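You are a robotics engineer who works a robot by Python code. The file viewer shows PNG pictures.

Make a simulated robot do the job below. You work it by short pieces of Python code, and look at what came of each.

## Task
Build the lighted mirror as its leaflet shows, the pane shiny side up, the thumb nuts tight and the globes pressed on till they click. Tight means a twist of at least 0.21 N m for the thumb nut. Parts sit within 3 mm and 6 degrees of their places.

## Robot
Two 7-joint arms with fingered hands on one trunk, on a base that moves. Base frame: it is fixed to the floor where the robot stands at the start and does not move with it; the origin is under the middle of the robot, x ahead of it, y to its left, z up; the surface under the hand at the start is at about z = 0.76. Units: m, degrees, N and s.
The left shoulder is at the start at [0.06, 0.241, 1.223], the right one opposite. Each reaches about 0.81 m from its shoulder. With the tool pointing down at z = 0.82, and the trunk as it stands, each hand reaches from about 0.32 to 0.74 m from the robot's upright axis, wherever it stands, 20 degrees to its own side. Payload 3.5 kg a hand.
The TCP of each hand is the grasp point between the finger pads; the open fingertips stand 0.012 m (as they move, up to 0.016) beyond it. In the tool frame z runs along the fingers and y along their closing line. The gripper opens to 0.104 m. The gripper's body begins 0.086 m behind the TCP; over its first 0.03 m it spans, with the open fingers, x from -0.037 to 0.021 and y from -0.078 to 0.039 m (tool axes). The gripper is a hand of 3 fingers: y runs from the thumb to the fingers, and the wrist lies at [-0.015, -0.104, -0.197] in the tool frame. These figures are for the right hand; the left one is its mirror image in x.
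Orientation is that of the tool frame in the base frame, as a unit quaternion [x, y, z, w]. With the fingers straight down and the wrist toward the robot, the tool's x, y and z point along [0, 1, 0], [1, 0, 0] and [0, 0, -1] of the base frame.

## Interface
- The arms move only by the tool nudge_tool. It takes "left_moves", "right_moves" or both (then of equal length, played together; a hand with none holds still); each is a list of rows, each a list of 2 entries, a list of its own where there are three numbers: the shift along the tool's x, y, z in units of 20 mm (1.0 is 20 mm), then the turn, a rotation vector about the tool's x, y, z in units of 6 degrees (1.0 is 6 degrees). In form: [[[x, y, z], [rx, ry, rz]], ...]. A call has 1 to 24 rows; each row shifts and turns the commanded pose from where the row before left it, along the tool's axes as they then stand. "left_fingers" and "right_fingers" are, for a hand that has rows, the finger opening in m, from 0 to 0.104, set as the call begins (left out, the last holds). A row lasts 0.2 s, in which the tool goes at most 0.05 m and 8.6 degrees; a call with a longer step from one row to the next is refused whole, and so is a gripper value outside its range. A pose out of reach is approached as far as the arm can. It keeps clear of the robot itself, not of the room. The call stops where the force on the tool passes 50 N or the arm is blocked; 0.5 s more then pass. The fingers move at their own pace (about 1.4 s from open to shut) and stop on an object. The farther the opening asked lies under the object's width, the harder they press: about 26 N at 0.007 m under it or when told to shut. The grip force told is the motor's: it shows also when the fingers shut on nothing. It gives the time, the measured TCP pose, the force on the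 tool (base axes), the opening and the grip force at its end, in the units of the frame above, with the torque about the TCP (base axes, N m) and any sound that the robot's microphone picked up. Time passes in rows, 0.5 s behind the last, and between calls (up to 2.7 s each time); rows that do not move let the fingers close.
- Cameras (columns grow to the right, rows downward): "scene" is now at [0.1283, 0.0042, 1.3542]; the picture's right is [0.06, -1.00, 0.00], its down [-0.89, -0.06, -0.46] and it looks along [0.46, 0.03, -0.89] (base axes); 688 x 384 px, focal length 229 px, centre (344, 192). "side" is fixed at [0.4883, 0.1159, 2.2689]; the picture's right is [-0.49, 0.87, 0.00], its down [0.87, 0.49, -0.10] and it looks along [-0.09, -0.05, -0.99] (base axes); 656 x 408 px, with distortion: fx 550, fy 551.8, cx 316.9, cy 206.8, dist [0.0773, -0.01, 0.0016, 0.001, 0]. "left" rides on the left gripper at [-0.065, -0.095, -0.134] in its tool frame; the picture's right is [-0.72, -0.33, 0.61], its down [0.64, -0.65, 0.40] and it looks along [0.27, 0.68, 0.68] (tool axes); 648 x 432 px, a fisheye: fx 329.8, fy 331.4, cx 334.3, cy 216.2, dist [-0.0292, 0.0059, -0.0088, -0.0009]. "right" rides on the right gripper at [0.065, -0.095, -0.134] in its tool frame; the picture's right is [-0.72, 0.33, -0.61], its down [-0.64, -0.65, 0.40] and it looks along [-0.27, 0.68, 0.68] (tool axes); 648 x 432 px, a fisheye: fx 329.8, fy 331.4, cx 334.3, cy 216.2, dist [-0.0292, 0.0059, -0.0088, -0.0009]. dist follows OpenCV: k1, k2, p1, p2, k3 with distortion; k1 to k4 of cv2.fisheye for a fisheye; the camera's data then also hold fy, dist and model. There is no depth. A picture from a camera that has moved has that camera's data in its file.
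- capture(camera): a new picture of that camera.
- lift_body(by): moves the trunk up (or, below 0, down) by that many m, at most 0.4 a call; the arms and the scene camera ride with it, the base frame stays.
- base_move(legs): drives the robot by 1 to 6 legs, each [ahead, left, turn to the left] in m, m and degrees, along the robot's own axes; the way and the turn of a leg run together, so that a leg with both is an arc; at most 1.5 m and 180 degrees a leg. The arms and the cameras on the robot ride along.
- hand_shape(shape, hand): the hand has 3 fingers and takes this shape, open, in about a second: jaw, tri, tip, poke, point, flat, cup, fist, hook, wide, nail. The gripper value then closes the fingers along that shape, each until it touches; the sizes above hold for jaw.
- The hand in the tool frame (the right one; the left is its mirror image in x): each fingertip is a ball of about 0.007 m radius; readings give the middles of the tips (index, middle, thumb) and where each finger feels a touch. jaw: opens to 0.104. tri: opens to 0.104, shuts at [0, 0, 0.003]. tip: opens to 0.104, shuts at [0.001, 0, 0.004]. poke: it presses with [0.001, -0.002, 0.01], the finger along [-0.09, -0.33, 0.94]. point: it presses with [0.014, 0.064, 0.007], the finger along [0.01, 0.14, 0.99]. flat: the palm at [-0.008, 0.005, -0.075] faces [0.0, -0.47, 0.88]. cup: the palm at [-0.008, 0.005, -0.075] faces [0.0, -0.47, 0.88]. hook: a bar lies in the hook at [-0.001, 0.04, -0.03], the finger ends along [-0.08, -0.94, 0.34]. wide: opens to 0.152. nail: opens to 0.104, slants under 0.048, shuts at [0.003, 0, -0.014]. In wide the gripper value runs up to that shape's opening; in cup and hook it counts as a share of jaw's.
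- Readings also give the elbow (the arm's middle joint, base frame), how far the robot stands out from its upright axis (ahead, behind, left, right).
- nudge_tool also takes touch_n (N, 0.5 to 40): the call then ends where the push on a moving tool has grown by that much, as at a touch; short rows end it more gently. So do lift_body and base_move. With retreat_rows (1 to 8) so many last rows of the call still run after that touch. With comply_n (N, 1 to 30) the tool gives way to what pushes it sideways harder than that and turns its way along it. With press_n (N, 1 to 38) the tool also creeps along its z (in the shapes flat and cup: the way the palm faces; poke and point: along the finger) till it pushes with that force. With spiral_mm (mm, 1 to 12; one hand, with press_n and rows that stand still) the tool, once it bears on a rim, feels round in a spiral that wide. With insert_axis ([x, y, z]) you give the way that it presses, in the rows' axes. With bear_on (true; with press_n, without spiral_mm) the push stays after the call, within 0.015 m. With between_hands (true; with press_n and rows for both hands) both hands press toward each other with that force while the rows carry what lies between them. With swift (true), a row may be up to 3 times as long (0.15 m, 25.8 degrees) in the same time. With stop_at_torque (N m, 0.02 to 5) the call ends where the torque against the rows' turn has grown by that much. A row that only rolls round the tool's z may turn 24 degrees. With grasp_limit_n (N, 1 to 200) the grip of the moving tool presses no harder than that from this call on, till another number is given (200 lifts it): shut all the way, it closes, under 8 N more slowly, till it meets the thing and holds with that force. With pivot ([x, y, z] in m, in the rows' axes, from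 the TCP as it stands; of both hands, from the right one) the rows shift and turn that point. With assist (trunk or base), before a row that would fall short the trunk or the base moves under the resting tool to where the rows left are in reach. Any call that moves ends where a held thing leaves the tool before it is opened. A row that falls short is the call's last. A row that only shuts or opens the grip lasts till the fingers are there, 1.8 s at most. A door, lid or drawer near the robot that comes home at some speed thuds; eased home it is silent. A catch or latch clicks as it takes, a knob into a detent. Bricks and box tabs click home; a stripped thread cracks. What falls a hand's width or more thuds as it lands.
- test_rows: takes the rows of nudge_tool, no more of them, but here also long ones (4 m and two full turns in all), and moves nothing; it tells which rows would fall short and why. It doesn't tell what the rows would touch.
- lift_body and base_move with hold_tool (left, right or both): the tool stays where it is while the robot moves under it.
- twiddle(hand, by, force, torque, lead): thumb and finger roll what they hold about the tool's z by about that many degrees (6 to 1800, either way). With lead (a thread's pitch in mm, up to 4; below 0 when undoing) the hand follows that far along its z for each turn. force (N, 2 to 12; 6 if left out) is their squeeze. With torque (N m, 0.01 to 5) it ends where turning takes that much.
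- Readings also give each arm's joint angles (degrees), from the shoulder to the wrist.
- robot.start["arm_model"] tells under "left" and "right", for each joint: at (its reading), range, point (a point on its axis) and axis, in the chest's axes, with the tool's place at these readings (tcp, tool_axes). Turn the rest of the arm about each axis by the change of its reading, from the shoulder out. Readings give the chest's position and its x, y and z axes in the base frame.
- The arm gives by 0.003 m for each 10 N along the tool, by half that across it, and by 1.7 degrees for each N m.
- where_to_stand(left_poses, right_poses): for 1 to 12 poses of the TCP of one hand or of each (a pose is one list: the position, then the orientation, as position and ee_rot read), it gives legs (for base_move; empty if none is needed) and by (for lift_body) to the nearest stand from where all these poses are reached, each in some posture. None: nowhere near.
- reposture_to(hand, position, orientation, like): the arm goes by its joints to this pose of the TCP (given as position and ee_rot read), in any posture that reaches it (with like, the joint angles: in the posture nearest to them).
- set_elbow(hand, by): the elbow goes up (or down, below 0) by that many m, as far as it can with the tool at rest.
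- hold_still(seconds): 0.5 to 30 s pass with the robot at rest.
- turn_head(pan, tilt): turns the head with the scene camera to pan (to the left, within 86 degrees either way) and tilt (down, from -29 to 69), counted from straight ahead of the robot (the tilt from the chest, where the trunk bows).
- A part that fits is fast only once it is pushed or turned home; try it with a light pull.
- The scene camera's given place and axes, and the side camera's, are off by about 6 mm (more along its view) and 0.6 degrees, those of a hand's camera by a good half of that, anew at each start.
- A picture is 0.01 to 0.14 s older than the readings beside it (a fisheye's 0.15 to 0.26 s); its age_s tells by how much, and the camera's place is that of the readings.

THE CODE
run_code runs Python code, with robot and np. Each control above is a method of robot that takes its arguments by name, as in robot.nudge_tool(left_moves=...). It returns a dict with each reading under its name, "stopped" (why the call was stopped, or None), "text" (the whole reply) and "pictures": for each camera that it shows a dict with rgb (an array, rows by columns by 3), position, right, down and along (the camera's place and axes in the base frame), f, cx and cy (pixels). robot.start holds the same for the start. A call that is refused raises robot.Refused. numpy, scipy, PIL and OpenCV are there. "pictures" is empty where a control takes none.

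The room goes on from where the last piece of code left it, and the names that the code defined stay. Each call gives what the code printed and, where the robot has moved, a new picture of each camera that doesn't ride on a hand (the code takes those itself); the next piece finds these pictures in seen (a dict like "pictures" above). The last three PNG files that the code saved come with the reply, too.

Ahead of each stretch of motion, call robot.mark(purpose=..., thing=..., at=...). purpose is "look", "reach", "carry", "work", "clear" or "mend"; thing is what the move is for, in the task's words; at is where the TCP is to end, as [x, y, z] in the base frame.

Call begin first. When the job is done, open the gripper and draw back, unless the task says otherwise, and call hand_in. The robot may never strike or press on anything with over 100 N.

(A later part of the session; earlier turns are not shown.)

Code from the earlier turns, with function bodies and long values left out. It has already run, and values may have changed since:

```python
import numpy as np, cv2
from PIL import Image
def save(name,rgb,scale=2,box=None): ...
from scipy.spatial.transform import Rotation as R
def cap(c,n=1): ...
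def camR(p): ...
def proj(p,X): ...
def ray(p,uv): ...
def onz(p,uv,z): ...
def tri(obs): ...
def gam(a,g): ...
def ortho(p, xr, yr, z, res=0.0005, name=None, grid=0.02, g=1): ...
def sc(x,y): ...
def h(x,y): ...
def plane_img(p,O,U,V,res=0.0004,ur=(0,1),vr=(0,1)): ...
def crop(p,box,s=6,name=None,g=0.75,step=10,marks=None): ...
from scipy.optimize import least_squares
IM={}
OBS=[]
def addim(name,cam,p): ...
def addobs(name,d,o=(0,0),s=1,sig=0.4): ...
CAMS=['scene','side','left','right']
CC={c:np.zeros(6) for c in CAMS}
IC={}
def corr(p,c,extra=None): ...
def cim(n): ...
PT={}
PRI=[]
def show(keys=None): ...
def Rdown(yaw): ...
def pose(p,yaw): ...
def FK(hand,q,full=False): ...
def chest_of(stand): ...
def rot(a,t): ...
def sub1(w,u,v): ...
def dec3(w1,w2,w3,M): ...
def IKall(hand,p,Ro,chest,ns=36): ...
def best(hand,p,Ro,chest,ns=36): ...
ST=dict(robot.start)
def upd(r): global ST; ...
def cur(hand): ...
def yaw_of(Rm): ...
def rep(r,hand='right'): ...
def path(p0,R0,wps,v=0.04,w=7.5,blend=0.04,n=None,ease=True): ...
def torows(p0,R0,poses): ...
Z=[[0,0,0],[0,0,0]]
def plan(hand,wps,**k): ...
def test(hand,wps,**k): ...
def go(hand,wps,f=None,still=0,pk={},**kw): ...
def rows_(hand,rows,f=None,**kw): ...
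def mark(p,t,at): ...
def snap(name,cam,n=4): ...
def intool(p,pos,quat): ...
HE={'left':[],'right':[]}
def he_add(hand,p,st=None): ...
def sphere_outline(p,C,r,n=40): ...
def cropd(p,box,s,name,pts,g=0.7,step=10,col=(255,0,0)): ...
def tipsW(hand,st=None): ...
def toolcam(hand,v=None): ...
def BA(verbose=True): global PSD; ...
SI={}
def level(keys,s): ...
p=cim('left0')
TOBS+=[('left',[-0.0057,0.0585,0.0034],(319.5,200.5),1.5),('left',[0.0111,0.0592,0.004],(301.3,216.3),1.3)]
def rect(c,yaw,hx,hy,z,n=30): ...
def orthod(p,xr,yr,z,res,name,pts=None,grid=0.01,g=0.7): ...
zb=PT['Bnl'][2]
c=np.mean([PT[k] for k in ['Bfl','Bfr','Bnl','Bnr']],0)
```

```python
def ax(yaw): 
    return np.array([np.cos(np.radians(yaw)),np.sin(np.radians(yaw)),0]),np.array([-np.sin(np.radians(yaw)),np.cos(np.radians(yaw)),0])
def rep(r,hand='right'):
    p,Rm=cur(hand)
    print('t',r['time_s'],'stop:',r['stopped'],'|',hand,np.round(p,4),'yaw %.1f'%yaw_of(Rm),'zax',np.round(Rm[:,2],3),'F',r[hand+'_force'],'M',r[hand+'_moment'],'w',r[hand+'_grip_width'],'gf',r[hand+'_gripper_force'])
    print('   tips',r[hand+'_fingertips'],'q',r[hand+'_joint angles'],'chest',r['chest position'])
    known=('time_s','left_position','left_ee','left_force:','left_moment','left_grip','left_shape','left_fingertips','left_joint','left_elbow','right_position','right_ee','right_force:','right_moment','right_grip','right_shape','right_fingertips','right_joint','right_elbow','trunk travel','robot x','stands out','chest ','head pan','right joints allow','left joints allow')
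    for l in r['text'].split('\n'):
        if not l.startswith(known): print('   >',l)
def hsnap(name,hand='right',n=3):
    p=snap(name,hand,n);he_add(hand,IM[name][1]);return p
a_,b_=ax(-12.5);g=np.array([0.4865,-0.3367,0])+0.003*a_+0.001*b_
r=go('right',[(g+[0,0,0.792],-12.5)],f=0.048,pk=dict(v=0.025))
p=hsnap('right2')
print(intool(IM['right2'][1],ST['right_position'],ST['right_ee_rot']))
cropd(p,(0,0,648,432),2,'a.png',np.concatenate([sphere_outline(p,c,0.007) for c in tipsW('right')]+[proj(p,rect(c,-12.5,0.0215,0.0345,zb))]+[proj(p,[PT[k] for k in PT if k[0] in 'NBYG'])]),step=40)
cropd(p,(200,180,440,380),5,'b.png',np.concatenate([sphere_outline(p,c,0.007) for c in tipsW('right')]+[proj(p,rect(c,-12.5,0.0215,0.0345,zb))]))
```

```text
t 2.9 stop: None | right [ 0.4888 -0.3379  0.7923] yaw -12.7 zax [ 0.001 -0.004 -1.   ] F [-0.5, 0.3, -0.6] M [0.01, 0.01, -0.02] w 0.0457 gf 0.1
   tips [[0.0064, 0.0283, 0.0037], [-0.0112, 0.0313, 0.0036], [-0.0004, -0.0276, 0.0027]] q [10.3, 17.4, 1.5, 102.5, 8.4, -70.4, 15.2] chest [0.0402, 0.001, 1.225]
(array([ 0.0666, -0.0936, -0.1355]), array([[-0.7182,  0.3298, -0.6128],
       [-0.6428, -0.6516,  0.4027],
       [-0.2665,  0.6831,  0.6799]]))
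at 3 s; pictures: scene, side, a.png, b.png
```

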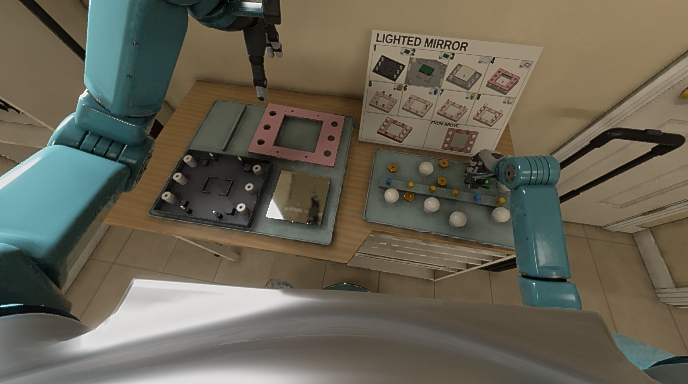

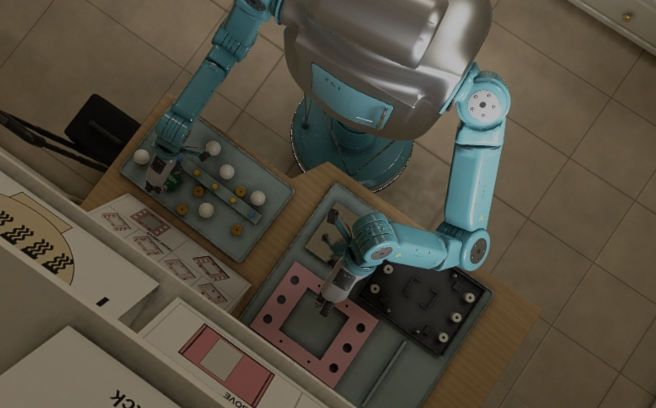

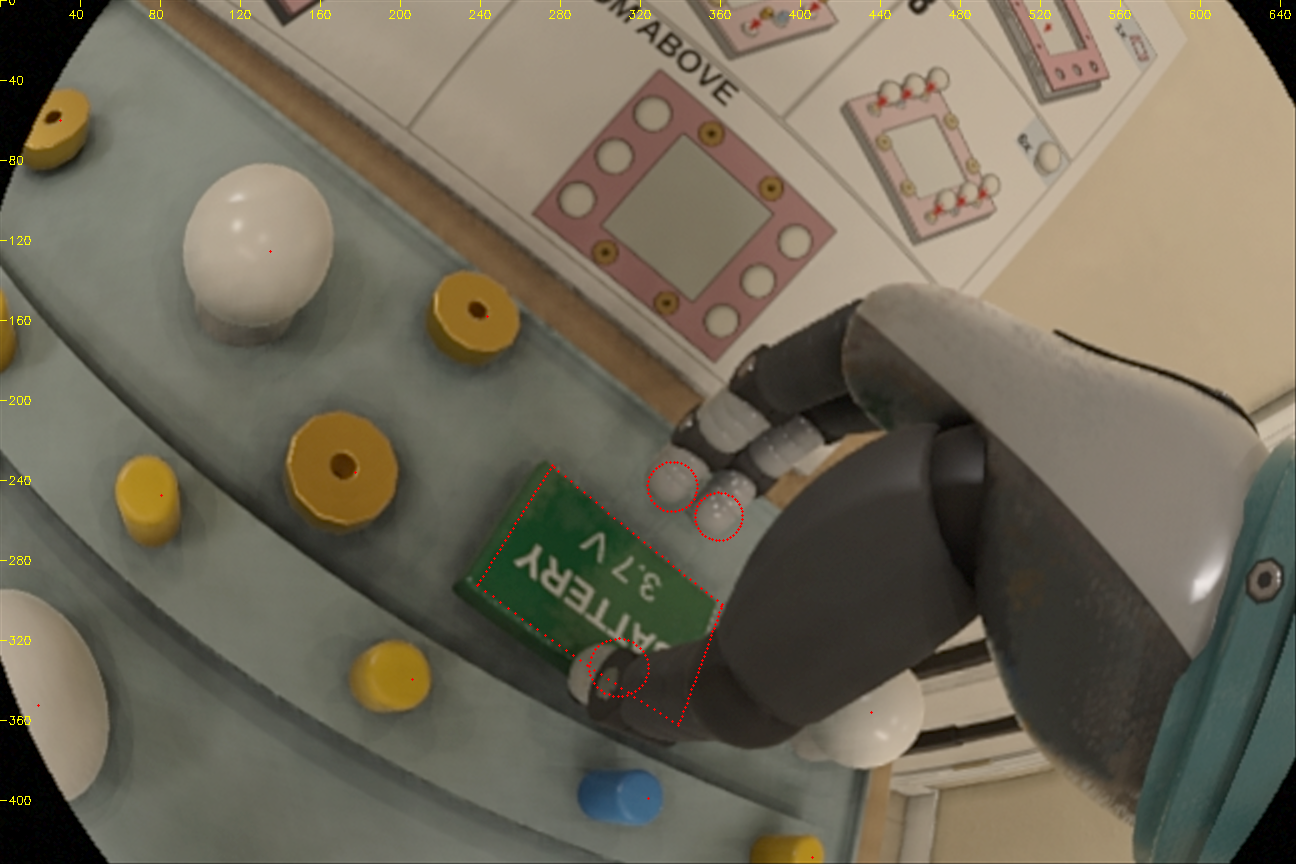

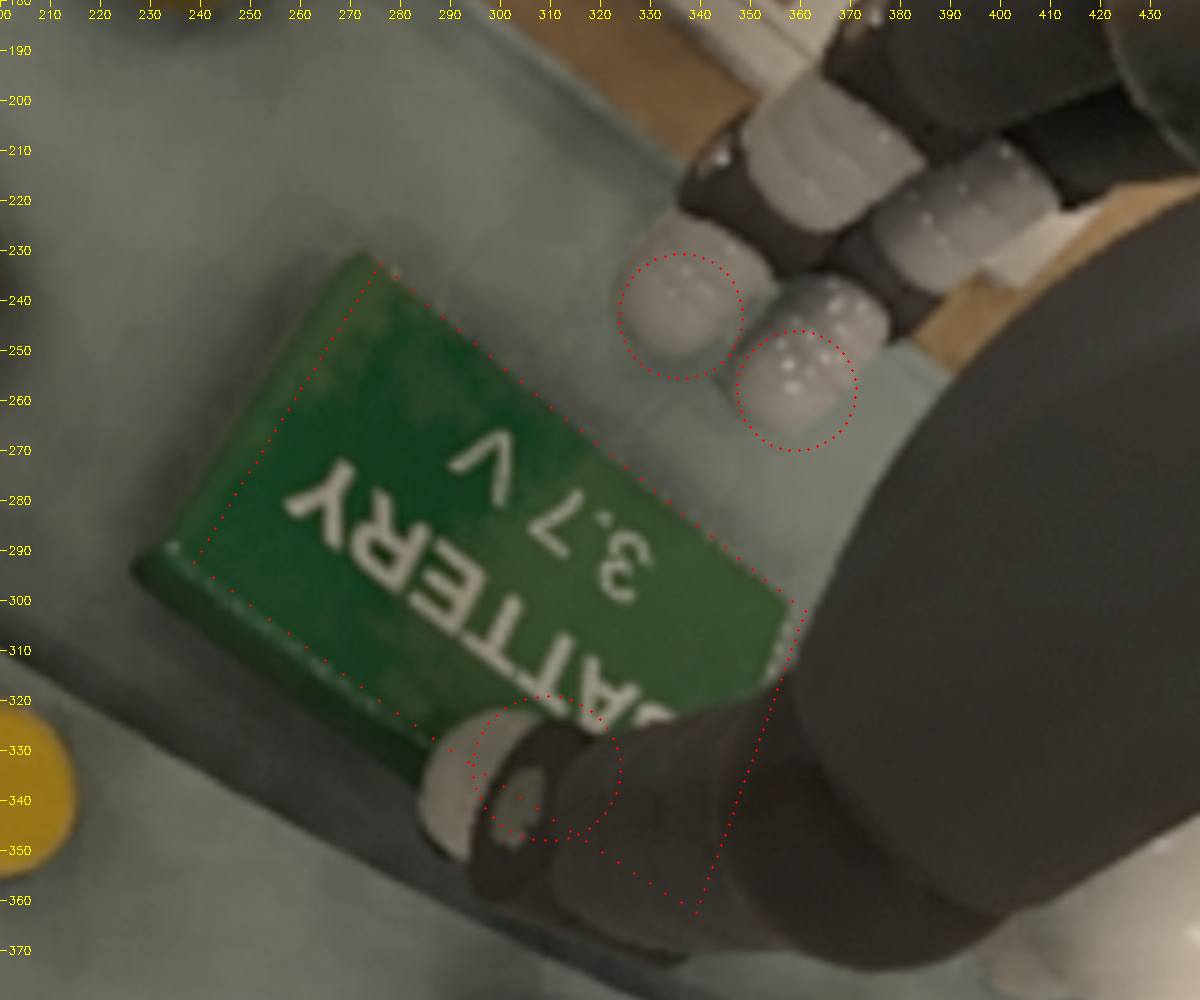

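```python
old=IM['right2'][1];HE['right'].pop()
p=snap('right2','right',4);print(old['position'],IM['right2'][1]['position'],old['along'],IM['right2'][1]['along'])
r=robot.capture(camera='right');print(r['text'],r['taken'])
print(intool(IM['right2'][1],ST['right_position'],ST['right_ee_rot']))
cropd(p,(0,0,300,380),3,'a.png',np.concatenate([proj(p,[PT[k] for k in PT if k[0] in 'NBYG'])]),step=20)
cropd(p,(200,180,440,432),4,'b.png',np.concatenate([sphere_outline(p,c_,0.007) for c_ in tipsW('right')]+[proj(p,rect(c,-12.5,0.0215,0.0345,zb))]))
```

```text
[ 0.4119 -0.2518  0.9274] [ 0.4119 -0.2518  0.9274] [ 0.6087 -0.4127 -0.6775] [ 0.6087 -0.4127 -0.6775]
taken 
(array([ 0.0666, -0.0936, -0.1355]), array([[-0.7182,  0.3298, -0.6128],
       [-0.6428, -0.6516,  0.4027],
       [-0.2665,  0.6831,  0.6799]]))
at 3 s; pictures: a.png, b.png
```

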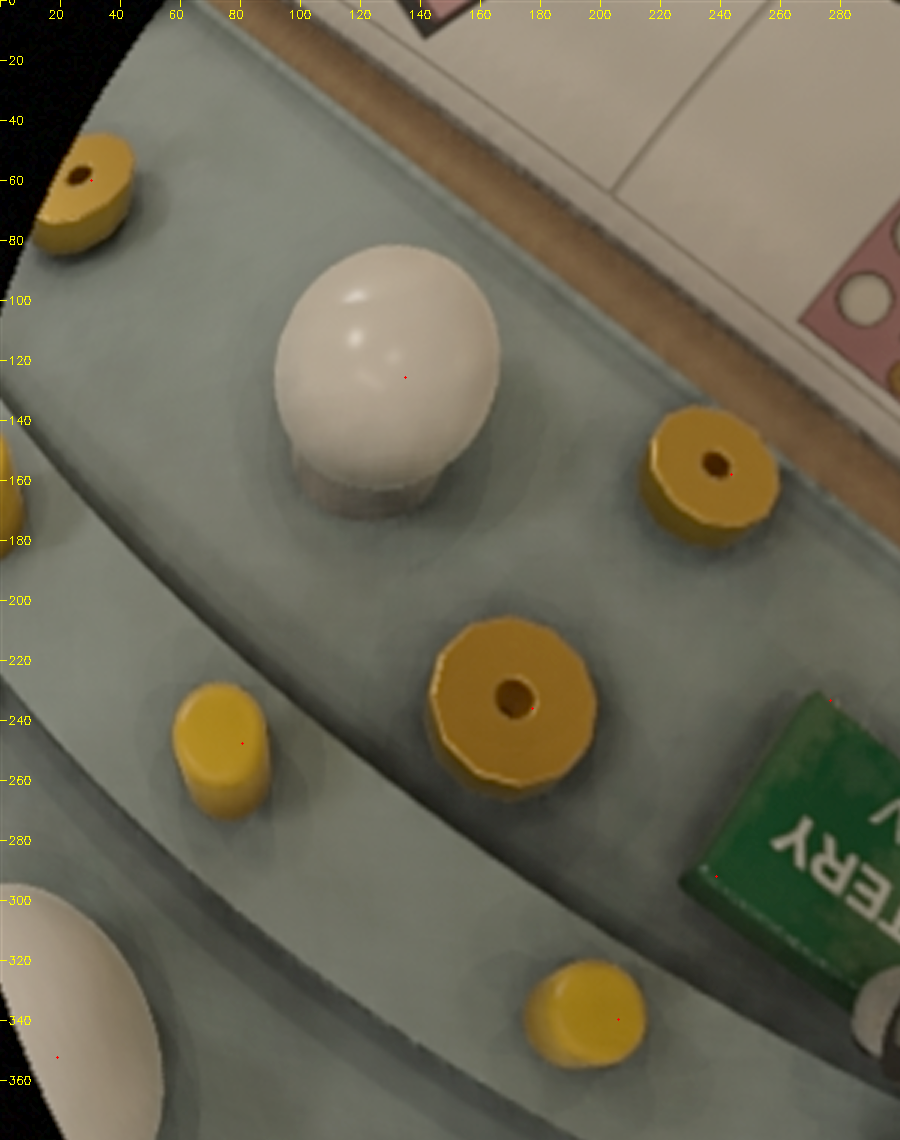

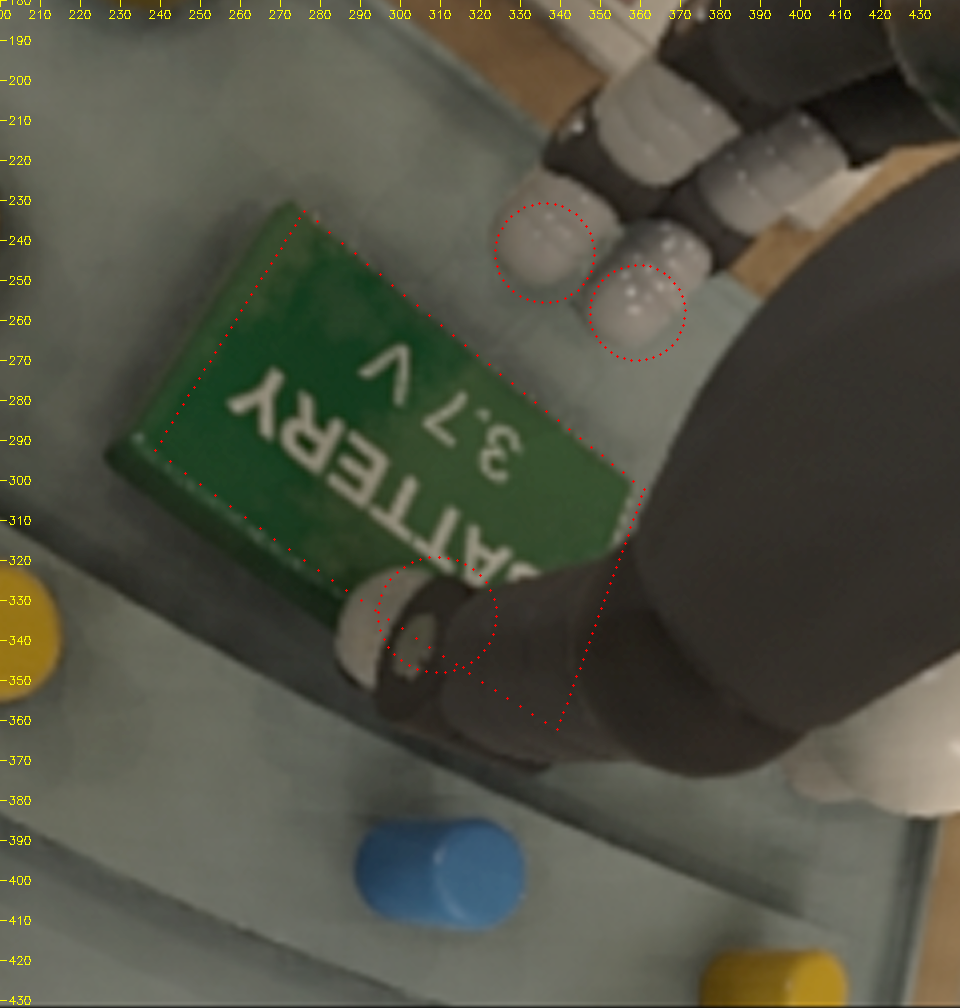

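```python
he_add('right',IM['right2'][1])
addobs('right2',dict(N1=(79,175,.7),N3=(514,698),N4=(716,464),Y2=(219,733),Y3=(597,1011),G2=(387,365,1.5),Bfl=(819,690,.8),Bnl=(700,868,.8)),(0,0),3,.45)
addobs('right2',dict(B2=(480,874),Bfr=(637,484,1)),(200,180),4,.6)
SI.update(right=[.0009]*3+[.003]*3,left=[.0009]*3+[.003]*3,scene=[.001]*3+[.002]*3)
BA();show(['Bfl','Bfr','Bnl','Bnr','Pfl','Pfr','Pnr','N3','B2','Y3','Rfl'])
def tcp_from(name):
    hand=IM[name][0];q=cim(name);t=toolcam(hand)
    Rm=camR(q).T@camR(t);return q['position']-Rm@t['position'],Rm
for n in ['right0','right1','right2']:
    p_,R_=tcp_from(n);print(n,np.round(p_,4),round(yaw_of(R_),2),np.round(R_[:,2],4))
```

```text
cost 70.7 dof 232
scene [-1.2 -3.5 -7.8] [-0.2  -0.23  0.02] sd [2.2 2.5 2.2] [0.21 0.17 0.17]
side [ 1.2  1.8 -2.3] [-0.23  0.04 -0.19] sd [4.2 4.3 4.7] [0.17 0.16 0.15]
left [0.3 2.4 3.7] [-0.01 -0.01  0.23] sd [1.  1.  2.4] [0.22 0.2  0.18]
right [-2.   1.2  6.9] [ 0.28 -0.06  0.07] sd [0.8 0.7 2.6] [0.18 0.19 0.16]
tips left [[-0.2, -0.6], [0.3, 0.2]]
tips right [[-0.1, -0.0], [-0.5, -0.1], [0.3, 0.7], [-0.4, -0.4]]
scene0 rms 0.20 [-0.  -0.1 -0.1] [-0.02 -0.02  0.  ] []
side0 rms 0.17 [ 0.  0. -0.] [-0.  0. -0.] []
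left0 rms 0.19 [-0.   0.4  0.1] [-0.03 -0.02  0.08] []
right0 rms 0.26 [0.3 0.2 0.9] [0.01 0.15 0.08] []
right1 rms 0.23 [-1.  -0.7 -1.7] [ 0.12 -0.17 -0.14] []
right2 rms 0.23 [1.1 0.8 0.9] [-0.06  0.08  0.08] []
Bfl [ 0.5127 -0.3062  0.7765] [2.3 1.6 2.9]
Bfr [ 0.4975 -0.3723  0.7765] [2.2 2.1 2.9]
Bnl [ 0.4714 -0.2962  0.7765] [2.  1.6 2.9]
Bnr [ 0.457  -0.3627  0.7765] [2.4 2.2 2.9]
Pfl [0.4856 0.2205 0.7812] [2.4 1.6 3.1]
Pfr [0.4698 0.0695 0.7812] [2.1 1.1 3.1]
Pnr [0.32   0.0837 0.7812] [1.9 1.2 3.1]
N3 [ 0.482  -0.2578  0.7771] [2.  1.4 2.6]
B2 [ 0.4317 -0.3464  0.7915] [1.8 1.8 2.6]
Y3 [ 0.4401 -0.2845  0.7914] [1.8 1.5 2.6]
Rfl [ 0.484  -0.0765  0.7748] [2.1 1.2 3.1]
right0 [ 0.4707 -0.2074  1.0007] -0.1 [ 0.0019 -0.0006 -1.    ]
right1 [ 0.482  -0.3321  0.8401] -10.76 [ 0.0015  0.0057 -1.    ]
right2 [ 0.4893 -0.3385  0.7912] -12.67 [-0.     -0.0037 -1.    ]
at 3 s; pictures: none, as the robot has not moved
```

```python
def mm(x=0,y=0,z=0,rx=0,ry=0,rz=0): return [[x/20,y/20,z/20],[rx/6,ry/6,rz/6]]
r=rows_('right',[mm(3,-2.5,1),mm(1,-0.8,3)]+[mm(0,0,3)]*6,touch_n=3)
p=hsnap('right3')
cropd(p,(200,180,440,432),4,'b.png',np.concatenate([sphere_outline(p,c_,0.007) for c_ in tipsW('right')]))
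print(np.round(tcp_from('right3')[0],4))
```

```text
t 4.2 stop: stopped in row 4 (right hand): the force on the tool changed by as much as was asked; the commanded pose now lies on the row's line, as far along as the tool got | right [ 0.4882 -0.3322  0.7893] yaw -12.4 zax [ 0.004 -0.005 -1.   ] F [0.9, 0.4, 1.3] M [-0.09, -0.04, -0.01] w 0.0483 gf 0.1
   tips [[0.0059, 0.0316, 0.0039], [-0.0112, 0.0313, 0.0036], [0.0003, -0.0309, 0.0034]] q [10.1, 16.9, 1.0, 102.6, 7.5, -70.0, 15.6] chest [0.0401, 0.001, 1.225]
   > right_touch: [-, [-0.008, 0.0306, 0.0121], -]
   > stopped in row 4 (right hand): the force on the tool changed by as much as was asked; the commanded pose now lies on the row's line, as far along as the tool got
[ 0.4879 -0.3327  0.7895]
at 4 s; pictures: scene, side, b.png
```

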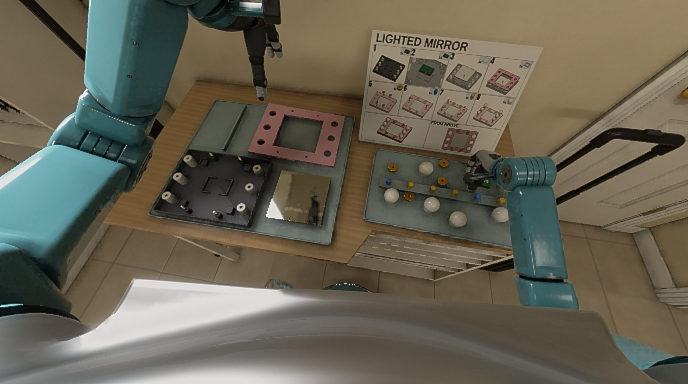

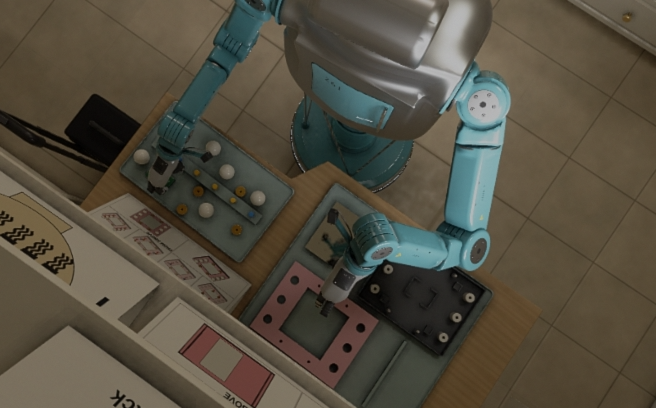

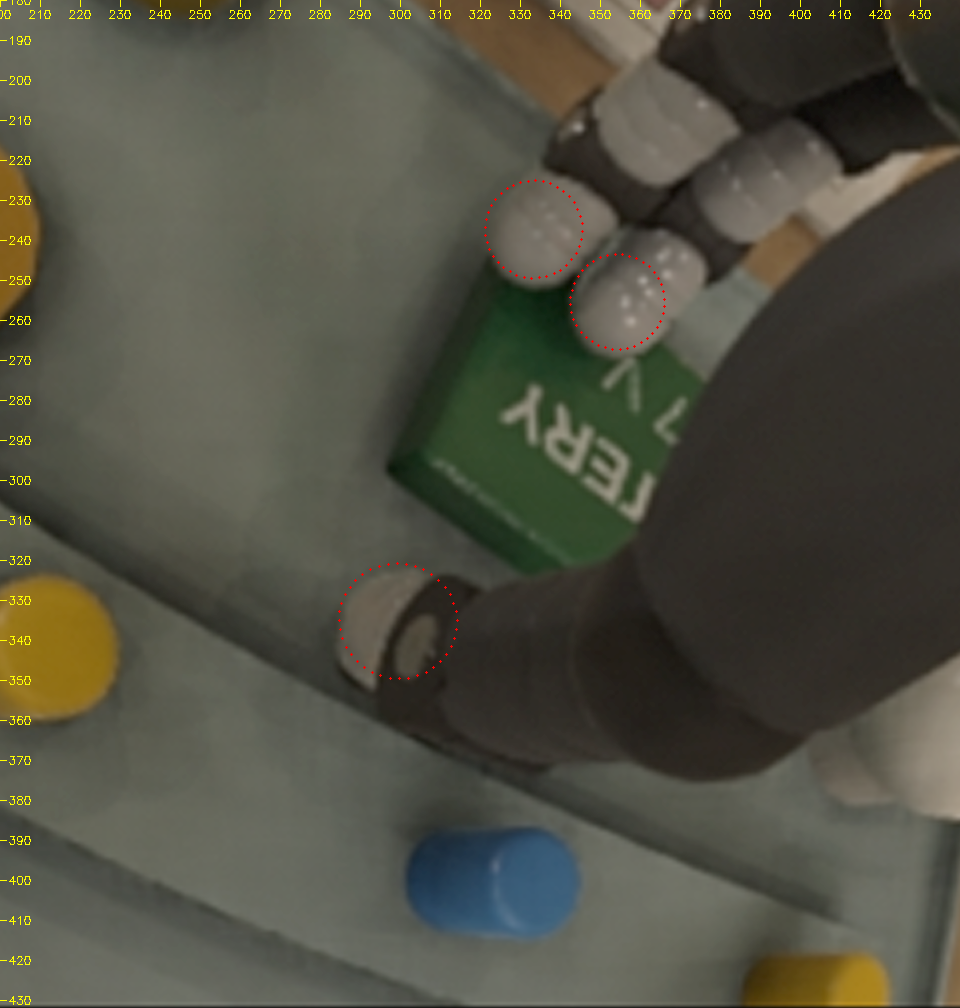

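```python
p=snap('right3','right',3)
cropd(p,(0,0,648,432),2,'a.png',np.concatenate([proj(p,rect([0.4847,-0.3344],-12.5,0.0215,0.0343,0.7765))]+[proj(p,[PT[k] for k in PT if k[0] in 'NBYG'])]),step=40)
s=corr(cap('scene',4),'scene');crop(s,(420,140,540,255),8,'b.png',0.7)
s=corr(cap('side',4),'side');crop(s,(125,115,235,225),8,'c.png',0.55)
print(r['text'])
```

```text
time_s: 4.2
left_position: [0.5063, 0.1688, 1.0911]
left_ee_rot: [0.707, 0.707, 0.0, 0.0]
left_force: [0.9, 0.0, 0.5]
left_moment: [-0.01, 0.0, 0.01]
left_grip_width: 0.1035
left_gripper_force: 0.0
left_shape: jaw
left_fingertips: [[-0.0057, 0.0574, 0.0034], [0.0111, 0.0594, 0.004], [0.0005, -0.0588, 0.0023]]
left_joint angles: [64.0, 26.9, -34.7, 117.2, 37.2, -115.1, 46.7]
left_elbow: [0.3057, 0.3629, 1.0927]
right_position: [0.4882, -0.3322, 0.7893]
right_ee_rot: [0.779, 0.626, 0.0, 0.003]
right_force: [0.9, 0.4, 1.3]
right_moment: [-0.09, -0.04, -0.01]
right_grip_width: 0.0483
right_gripper_force: 0.1
right_shape: jaw
right_fingertips: [[0.0059, 0.0316, 0.0039], [-0.0112, 0.0313, 0.0036], [0.0003, -0.0309, 0.0034]]
right_touch: [-, [-0.008, 0.0306, 0.0121], -]
right_joint angles: [10.1, 16.9, 1.0, 102.6, 7.5, -70.0, 15.6]
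right_elbow: [0.1065, -0.3279, 0.9358]
right joints allow a turn about the tool's z of: [160.0, -140.0]
trunk travel left (down, up): [-0.319, 0.435]
robot x, y, heading: [-0.0003, -0.0007, -0.0]
stands out: [0.582, 0.24, 0.435, 0.385]
chest position: [0.0401, 0.001, 1.225]
chest axes: [[0.9937, 0.0, -0.1125], [-0.0001, 1.0, -0.0001], [0.1125, 0.0001, 0.9937]]
head pan, tilt: [3.7, 62.8]
stopped in row 4 (right hand): the force on the tool changed by as much as was asked; the commanded pose now lies on the row's line, as far along as the tool got
at 4 s; pictures: a.png, b.png, c.png
```

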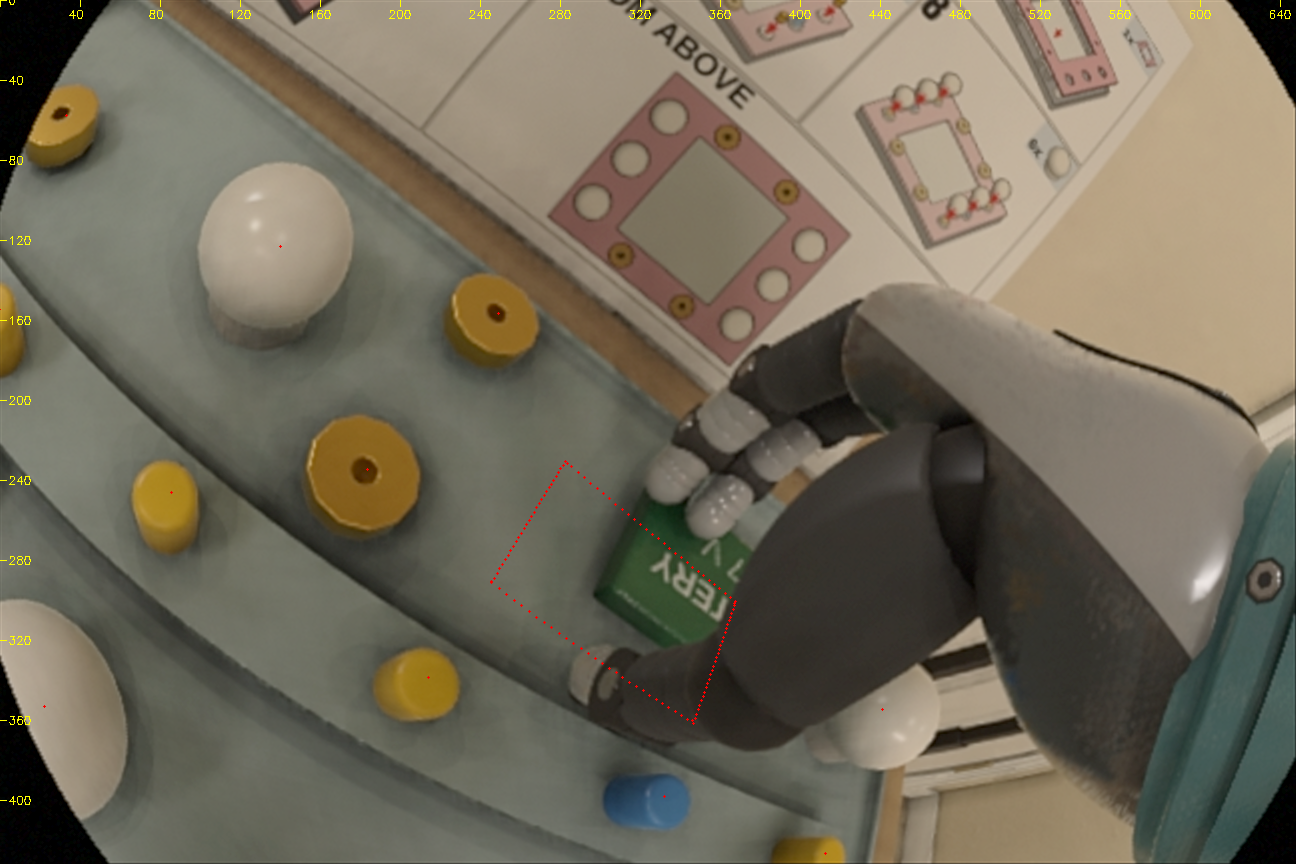

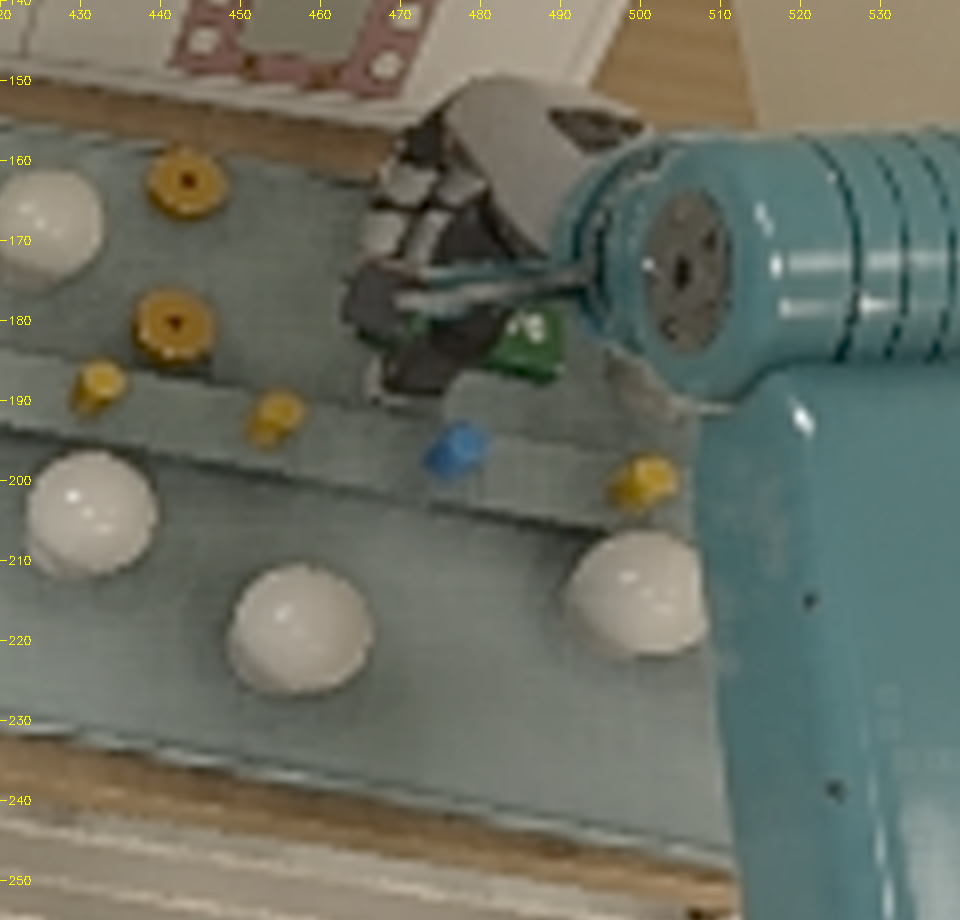

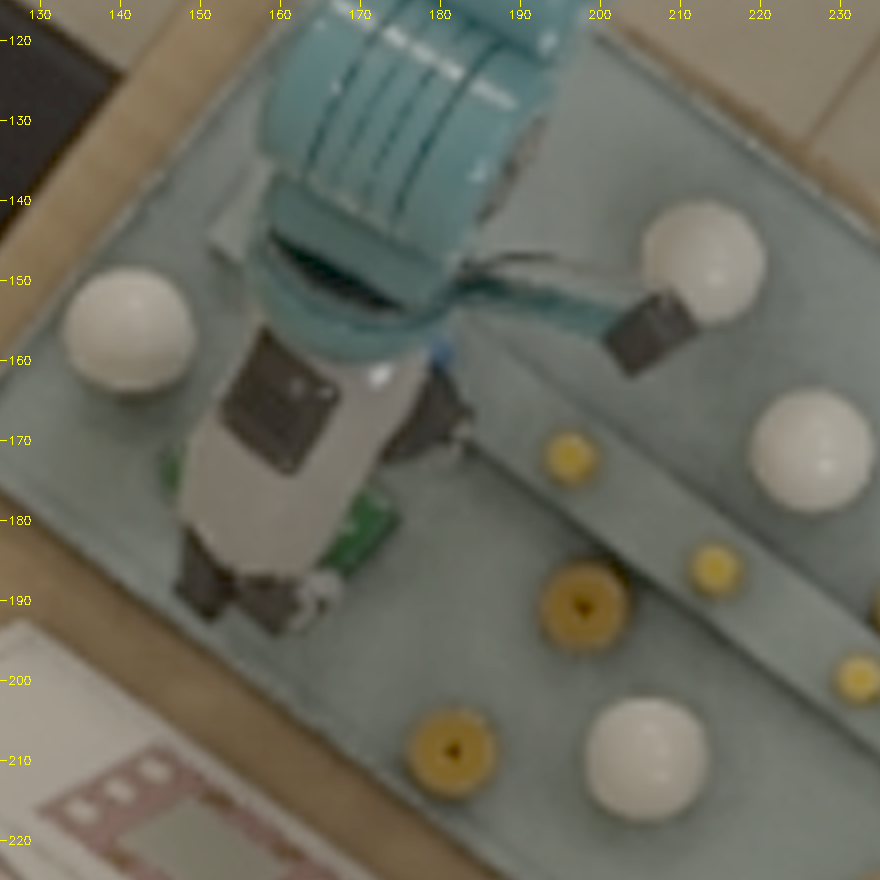

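```python
addobs('right3',dict(N1=(61,114,.8),N3=(365,470),N4=(497,312),Y2=(165,493,.7),Y3=(425,682,.7),B2=(660,802,.7)),(0,0),2,.5)
addim('scene3','scene',cap('scene',4));addim('side3','side',cap('side',4))
PRI.append(lambda pt:[(pt['Bnl'][2]-0.7772)/0.001])
BA();show(['Bfl','Bfr','Bnl','Bnr','Pfl','Pfr','Pnr','N3','B2','Y3','Rfl'])
print(np.round(tcp_from('right3')[0],4))
zb=PT['Bnl'][2]
print(onz(cim('right3'),(307,294),zb),onz(cim('side0'),(174.9,179.9),zb),onz(cim('side0'),(145,173.5),zb),onz(cim('scene0'),(490.3,186.3),zb))
orthod(cim('right3'),(0.45,0.54),(-0.41,-0.29),zb,0.00012,'a.png',rect([0.4925,-0.3665],-12.5,0.0215,0.0343,zb))
```

```text
cost 82.8 dof 245
scene [-1.4 -3.6 -7.7] [-0.21 -0.23  0.03] sd [2.2 2.5 2.1] [0.21 0.17 0.17]
side [ 1.2  1.7 -0.8] [-0.22  0.05 -0.17] sd [4.2 4.3 4. ] [0.17 0.16 0.15]
left [0.3 2.4 3.5] [-0.02  0.    0.24] sd [1. 1. 2.] [0.22 0.2  0.18]
right [-2.1  0.9  6.7] [ 0.24 -0.1   0.06] sd [0.8 0.7 1.7] [0.18 0.18 0.16]
tips left [[-0.2, -0.6], [0.2, 0.2]]
tips right [[-0.1, -0.0], [-0.5, -0.1], [0.3, 0.8], [-0.4, -0.4]]
scene0 rms 0.20 [-0.1 -0.1 -0.1] [-0.02 -0.02  0.  ] []
side0 rms 0.17 [ 0.  0. -0.] [-0.  0. -0.] []
left0 rms 0.19 [-0.   0.4  0.1] [-0.03 -0.01  0.09] []
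right0 rms 0.27 [0.3 0.2 0.8] [0.01 0.15 0.1 ] []
right1 rms 0.23 [-1.1 -0.6 -2.1] [ 0.13 -0.18 -0.11] []
right2 rms 0.25 [1.1 0.9 0.3] [-0.05  0.08  0.13] []
right3 rms 0.55 [ 0.1 -0.3  1.1] [-0.02 -0.01 -0.1 ] []
Bfl [ 0.5121 -0.3056  0.7772] [1.2 1.  1. ]
Bfr [ 0.4968 -0.3715  0.7772] [1.3 1.2 1. ]
Bnl [ 0.4709 -0.2957  0.7772] [1.2 1.  0.9]
Bnr [ 0.4565 -0.3621  0.7772] [1.8 1.7 1. ]
Pfl [0.4852 0.2203 0.782 ] [1.9 1.5 2.2]
Pfr [0.4693 0.0695 0.782 ] [1.6 1.1 2.1]
Pnr [0.3198 0.0837 0.782 ] [1.6 1.2 2.2]
N3 [ 0.4814 -0.2573  0.7779] [1.3 1.  1.5]
B2 [ 0.4311 -0.3456  0.7921] [1.3 1.3 1.5]
Y3 [ 0.4396 -0.2839  0.7921] [1.3 1.1 1.5]
Rfl [ 0.4835 -0.0762  0.7756] [1.6 1.1 2.2]
[ 0.4888 -0.3331  0.7889]
[ 0.48502076 -0.32908071  0.77720478] [ 0.48615524 -0.32717347  0.77720478] [ 0.51097755 -0.40626177  0.77720478] [ 0.47058921 -0.39483047  0.77720478]
at 4 s; pictures: a.png
```

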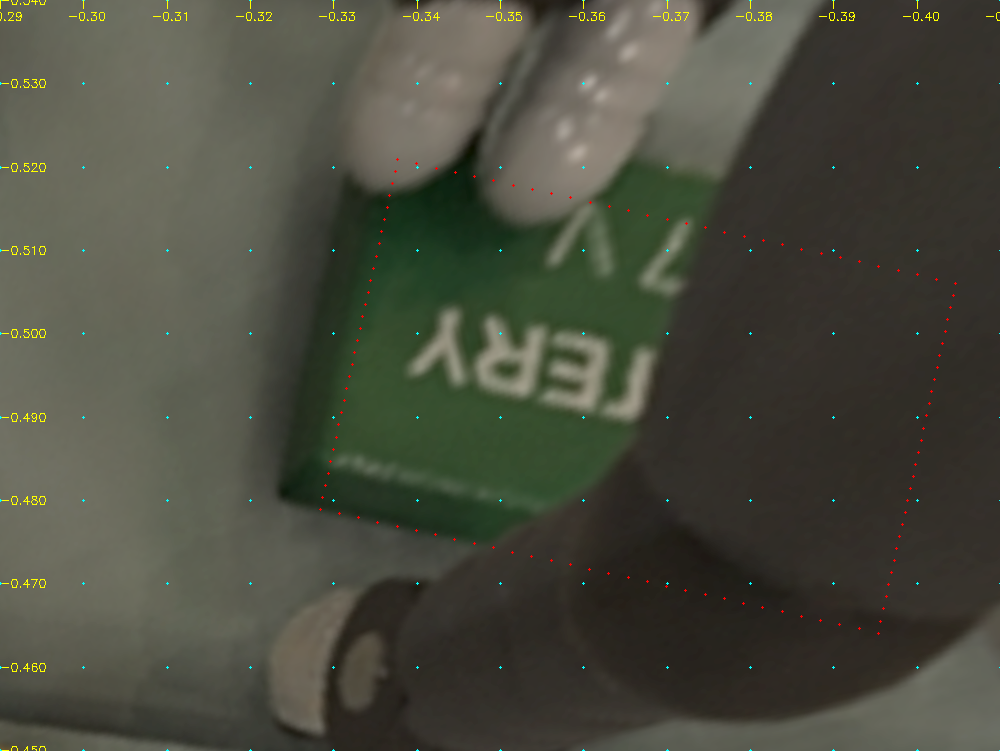

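```python
mark('mend','battery',[0.4988,-0.3662,0.78])
p0,R0=cur('right');g=np.array([0.4988,-0.3668,0])+0.001*b_-np.array([0.0006,-0.0009,0])
r=go('right',[(p0+[0,0,0.011],-12.5),(g+[0,0,0.801],-12.5),(g+[0,0,0.793],-12.5)],f=0.062,pk=dict(v=0.015,blend=0.008))
p=hsnap('right4')
cropd(p,(160,160,440,432),4,'b.png',np.concatenate([sphere_outline(p,c_,0.007) for c_ in tipsW('right')]+[proj(p,rect([0.4988,-0.3668],-12.5,0.0215,0.0343,zb))]+[proj(p,[PT[k] for k in PT if k[0] in 'NY' or k=='B2'])]))
```

```text
t 5.7 stop: None | right [ 0.4967 -0.3635  0.7924] yaw -12.4 zax [ 0.003 -0.003 -1.   ] F [-1.2, 1.2, -0.3] M [-0.03, 0.02, -0.02] w 0.0608 gf 0.1
   tips [[0.0067, 0.0375, 0.0048], [-0.0112, 0.0379, 0.0042], [-0.0008, -0.0384, 0.0032]] q [12.0, 20.0, 3.5, 98.9, 12.1, -68.8, 12.7] chest [0.0403, 0.0009, 1.225]
at 6 s; pictures: scene, side, b.png
```

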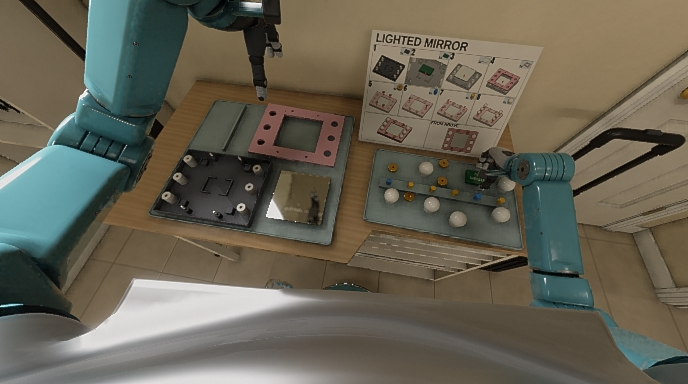

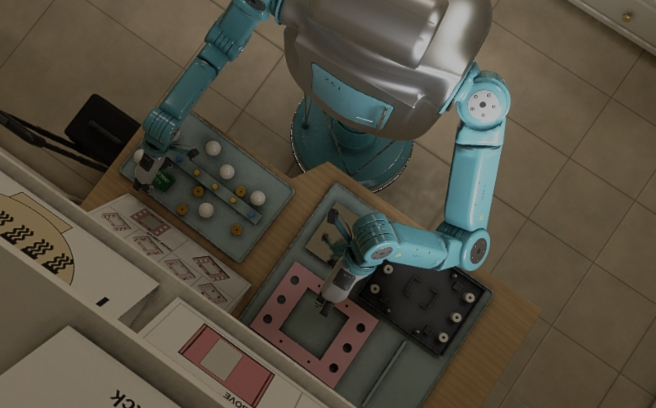

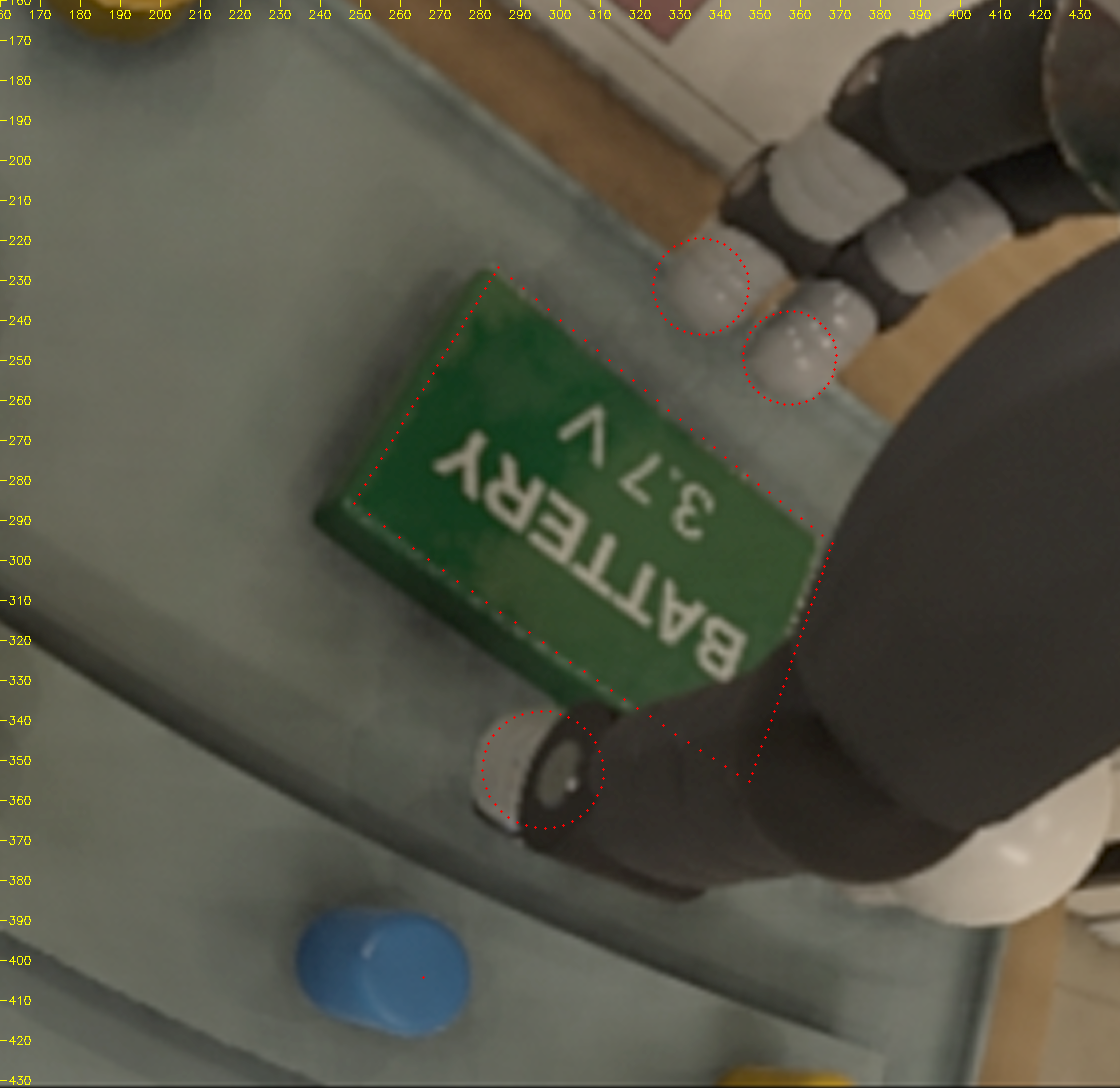

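```python
mark('reach','battery',[0.4985,-0.3645,0.779])
r=rows_('right',[mm(-0.5,1.5,4),mm(0,0,4)]+[mm(0,0,2)]*6,touch_n=2.5)
print(np.round(corr(cap('right'),'right')['position'],4))
```

```text
t 7.8 stop: stopped in row 8 (right hand): the force on the tool changed by as much as was asked; the commanded pose now lies on the row's line, as far along as the tool got | right [ 0.4981 -0.3661  0.7775] yaw -12.4 zax [ 0.004 -0.005 -1.   ] F [0.4, -0.8, 0.2] M [0.0, -0.04, -0.03] w 0.0608 gf 0.0
   tips [[0.0067, 0.0375, 0.0048], [-0.0112, 0.0379, 0.0042], [-0.0008, -0.0384, 0.0032]] q [11.8, 19.6, 3.2, 96.2, 11.8, -65.8, 12.4] chest [0.0402, 0.001, 1.225]
   > right_touch: [-, [-0.0065, 0.0379, 0.0119], -]
   > stopped in row 8 (right hand): the force on the tool changed by as much as was asked; the commanded pose now lies on the row's line, as far along as the tool got
[ 0.4227 -0.2825  0.9082]
at 8 s; pictures: scene, side
```

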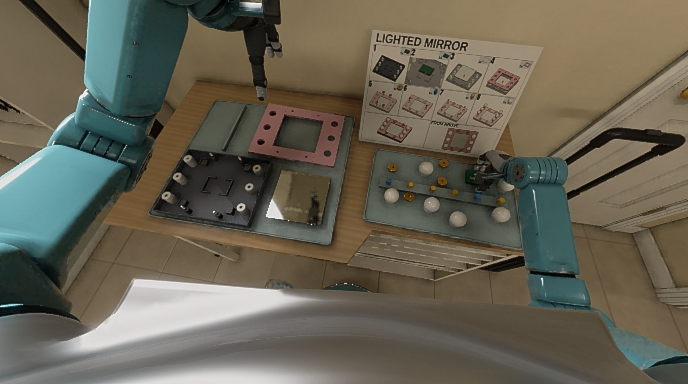

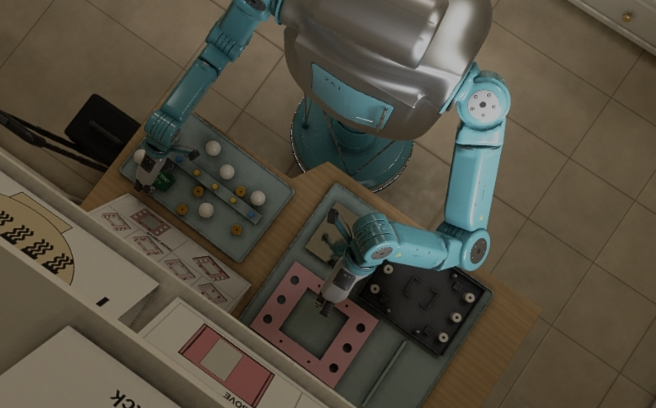

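```python
r=rows_('right',[mm(0,0,-0.5)]+[Z]*2,f=0.03,grasp_limit_n=12)
p=hsnap('right5')
cropd(p,(200,180,440,400),4,'b.png',np.concatenate([sphere_outline(p,c_,0.007) for c_ in tipsW('right')]+[proj(p,rect([0.4988,-0.3668],-12.5,0.0215,0.0343,zb))]))
```

```text
t 9.1 stop: None | right [ 0.4986 -0.3652  0.7777] yaw -12.4 zax [ 0.003 -0.003 -1.   ] F [1.2, -0.6, 0.4] M [-0.02, -0.01, -0.02] w 0.041 gf 11.4
   tips [[0.0064, 0.0268, 0.0034], [-0.0106, 0.0285, 0.0033], [-0.0005, -0.027, 0.0032]] q [11.9, 19.5, 3.1, 96.2, 11.7, -66.0, 12.5] chest [0.0403, 0.0009, 1.225]
   > left_mean force: [0.29, -0.25, -0.22]
   > right_mean force: [0.25, -0.02, 0.32]
   > right_touch: [[0.0057, 0.0228, 0.0038], [-0.0111, 0.0229, 0.0038], [-0.0001, -0.0221, 0.0028]]
at 9 s; pictures: scene, side, b.png
```

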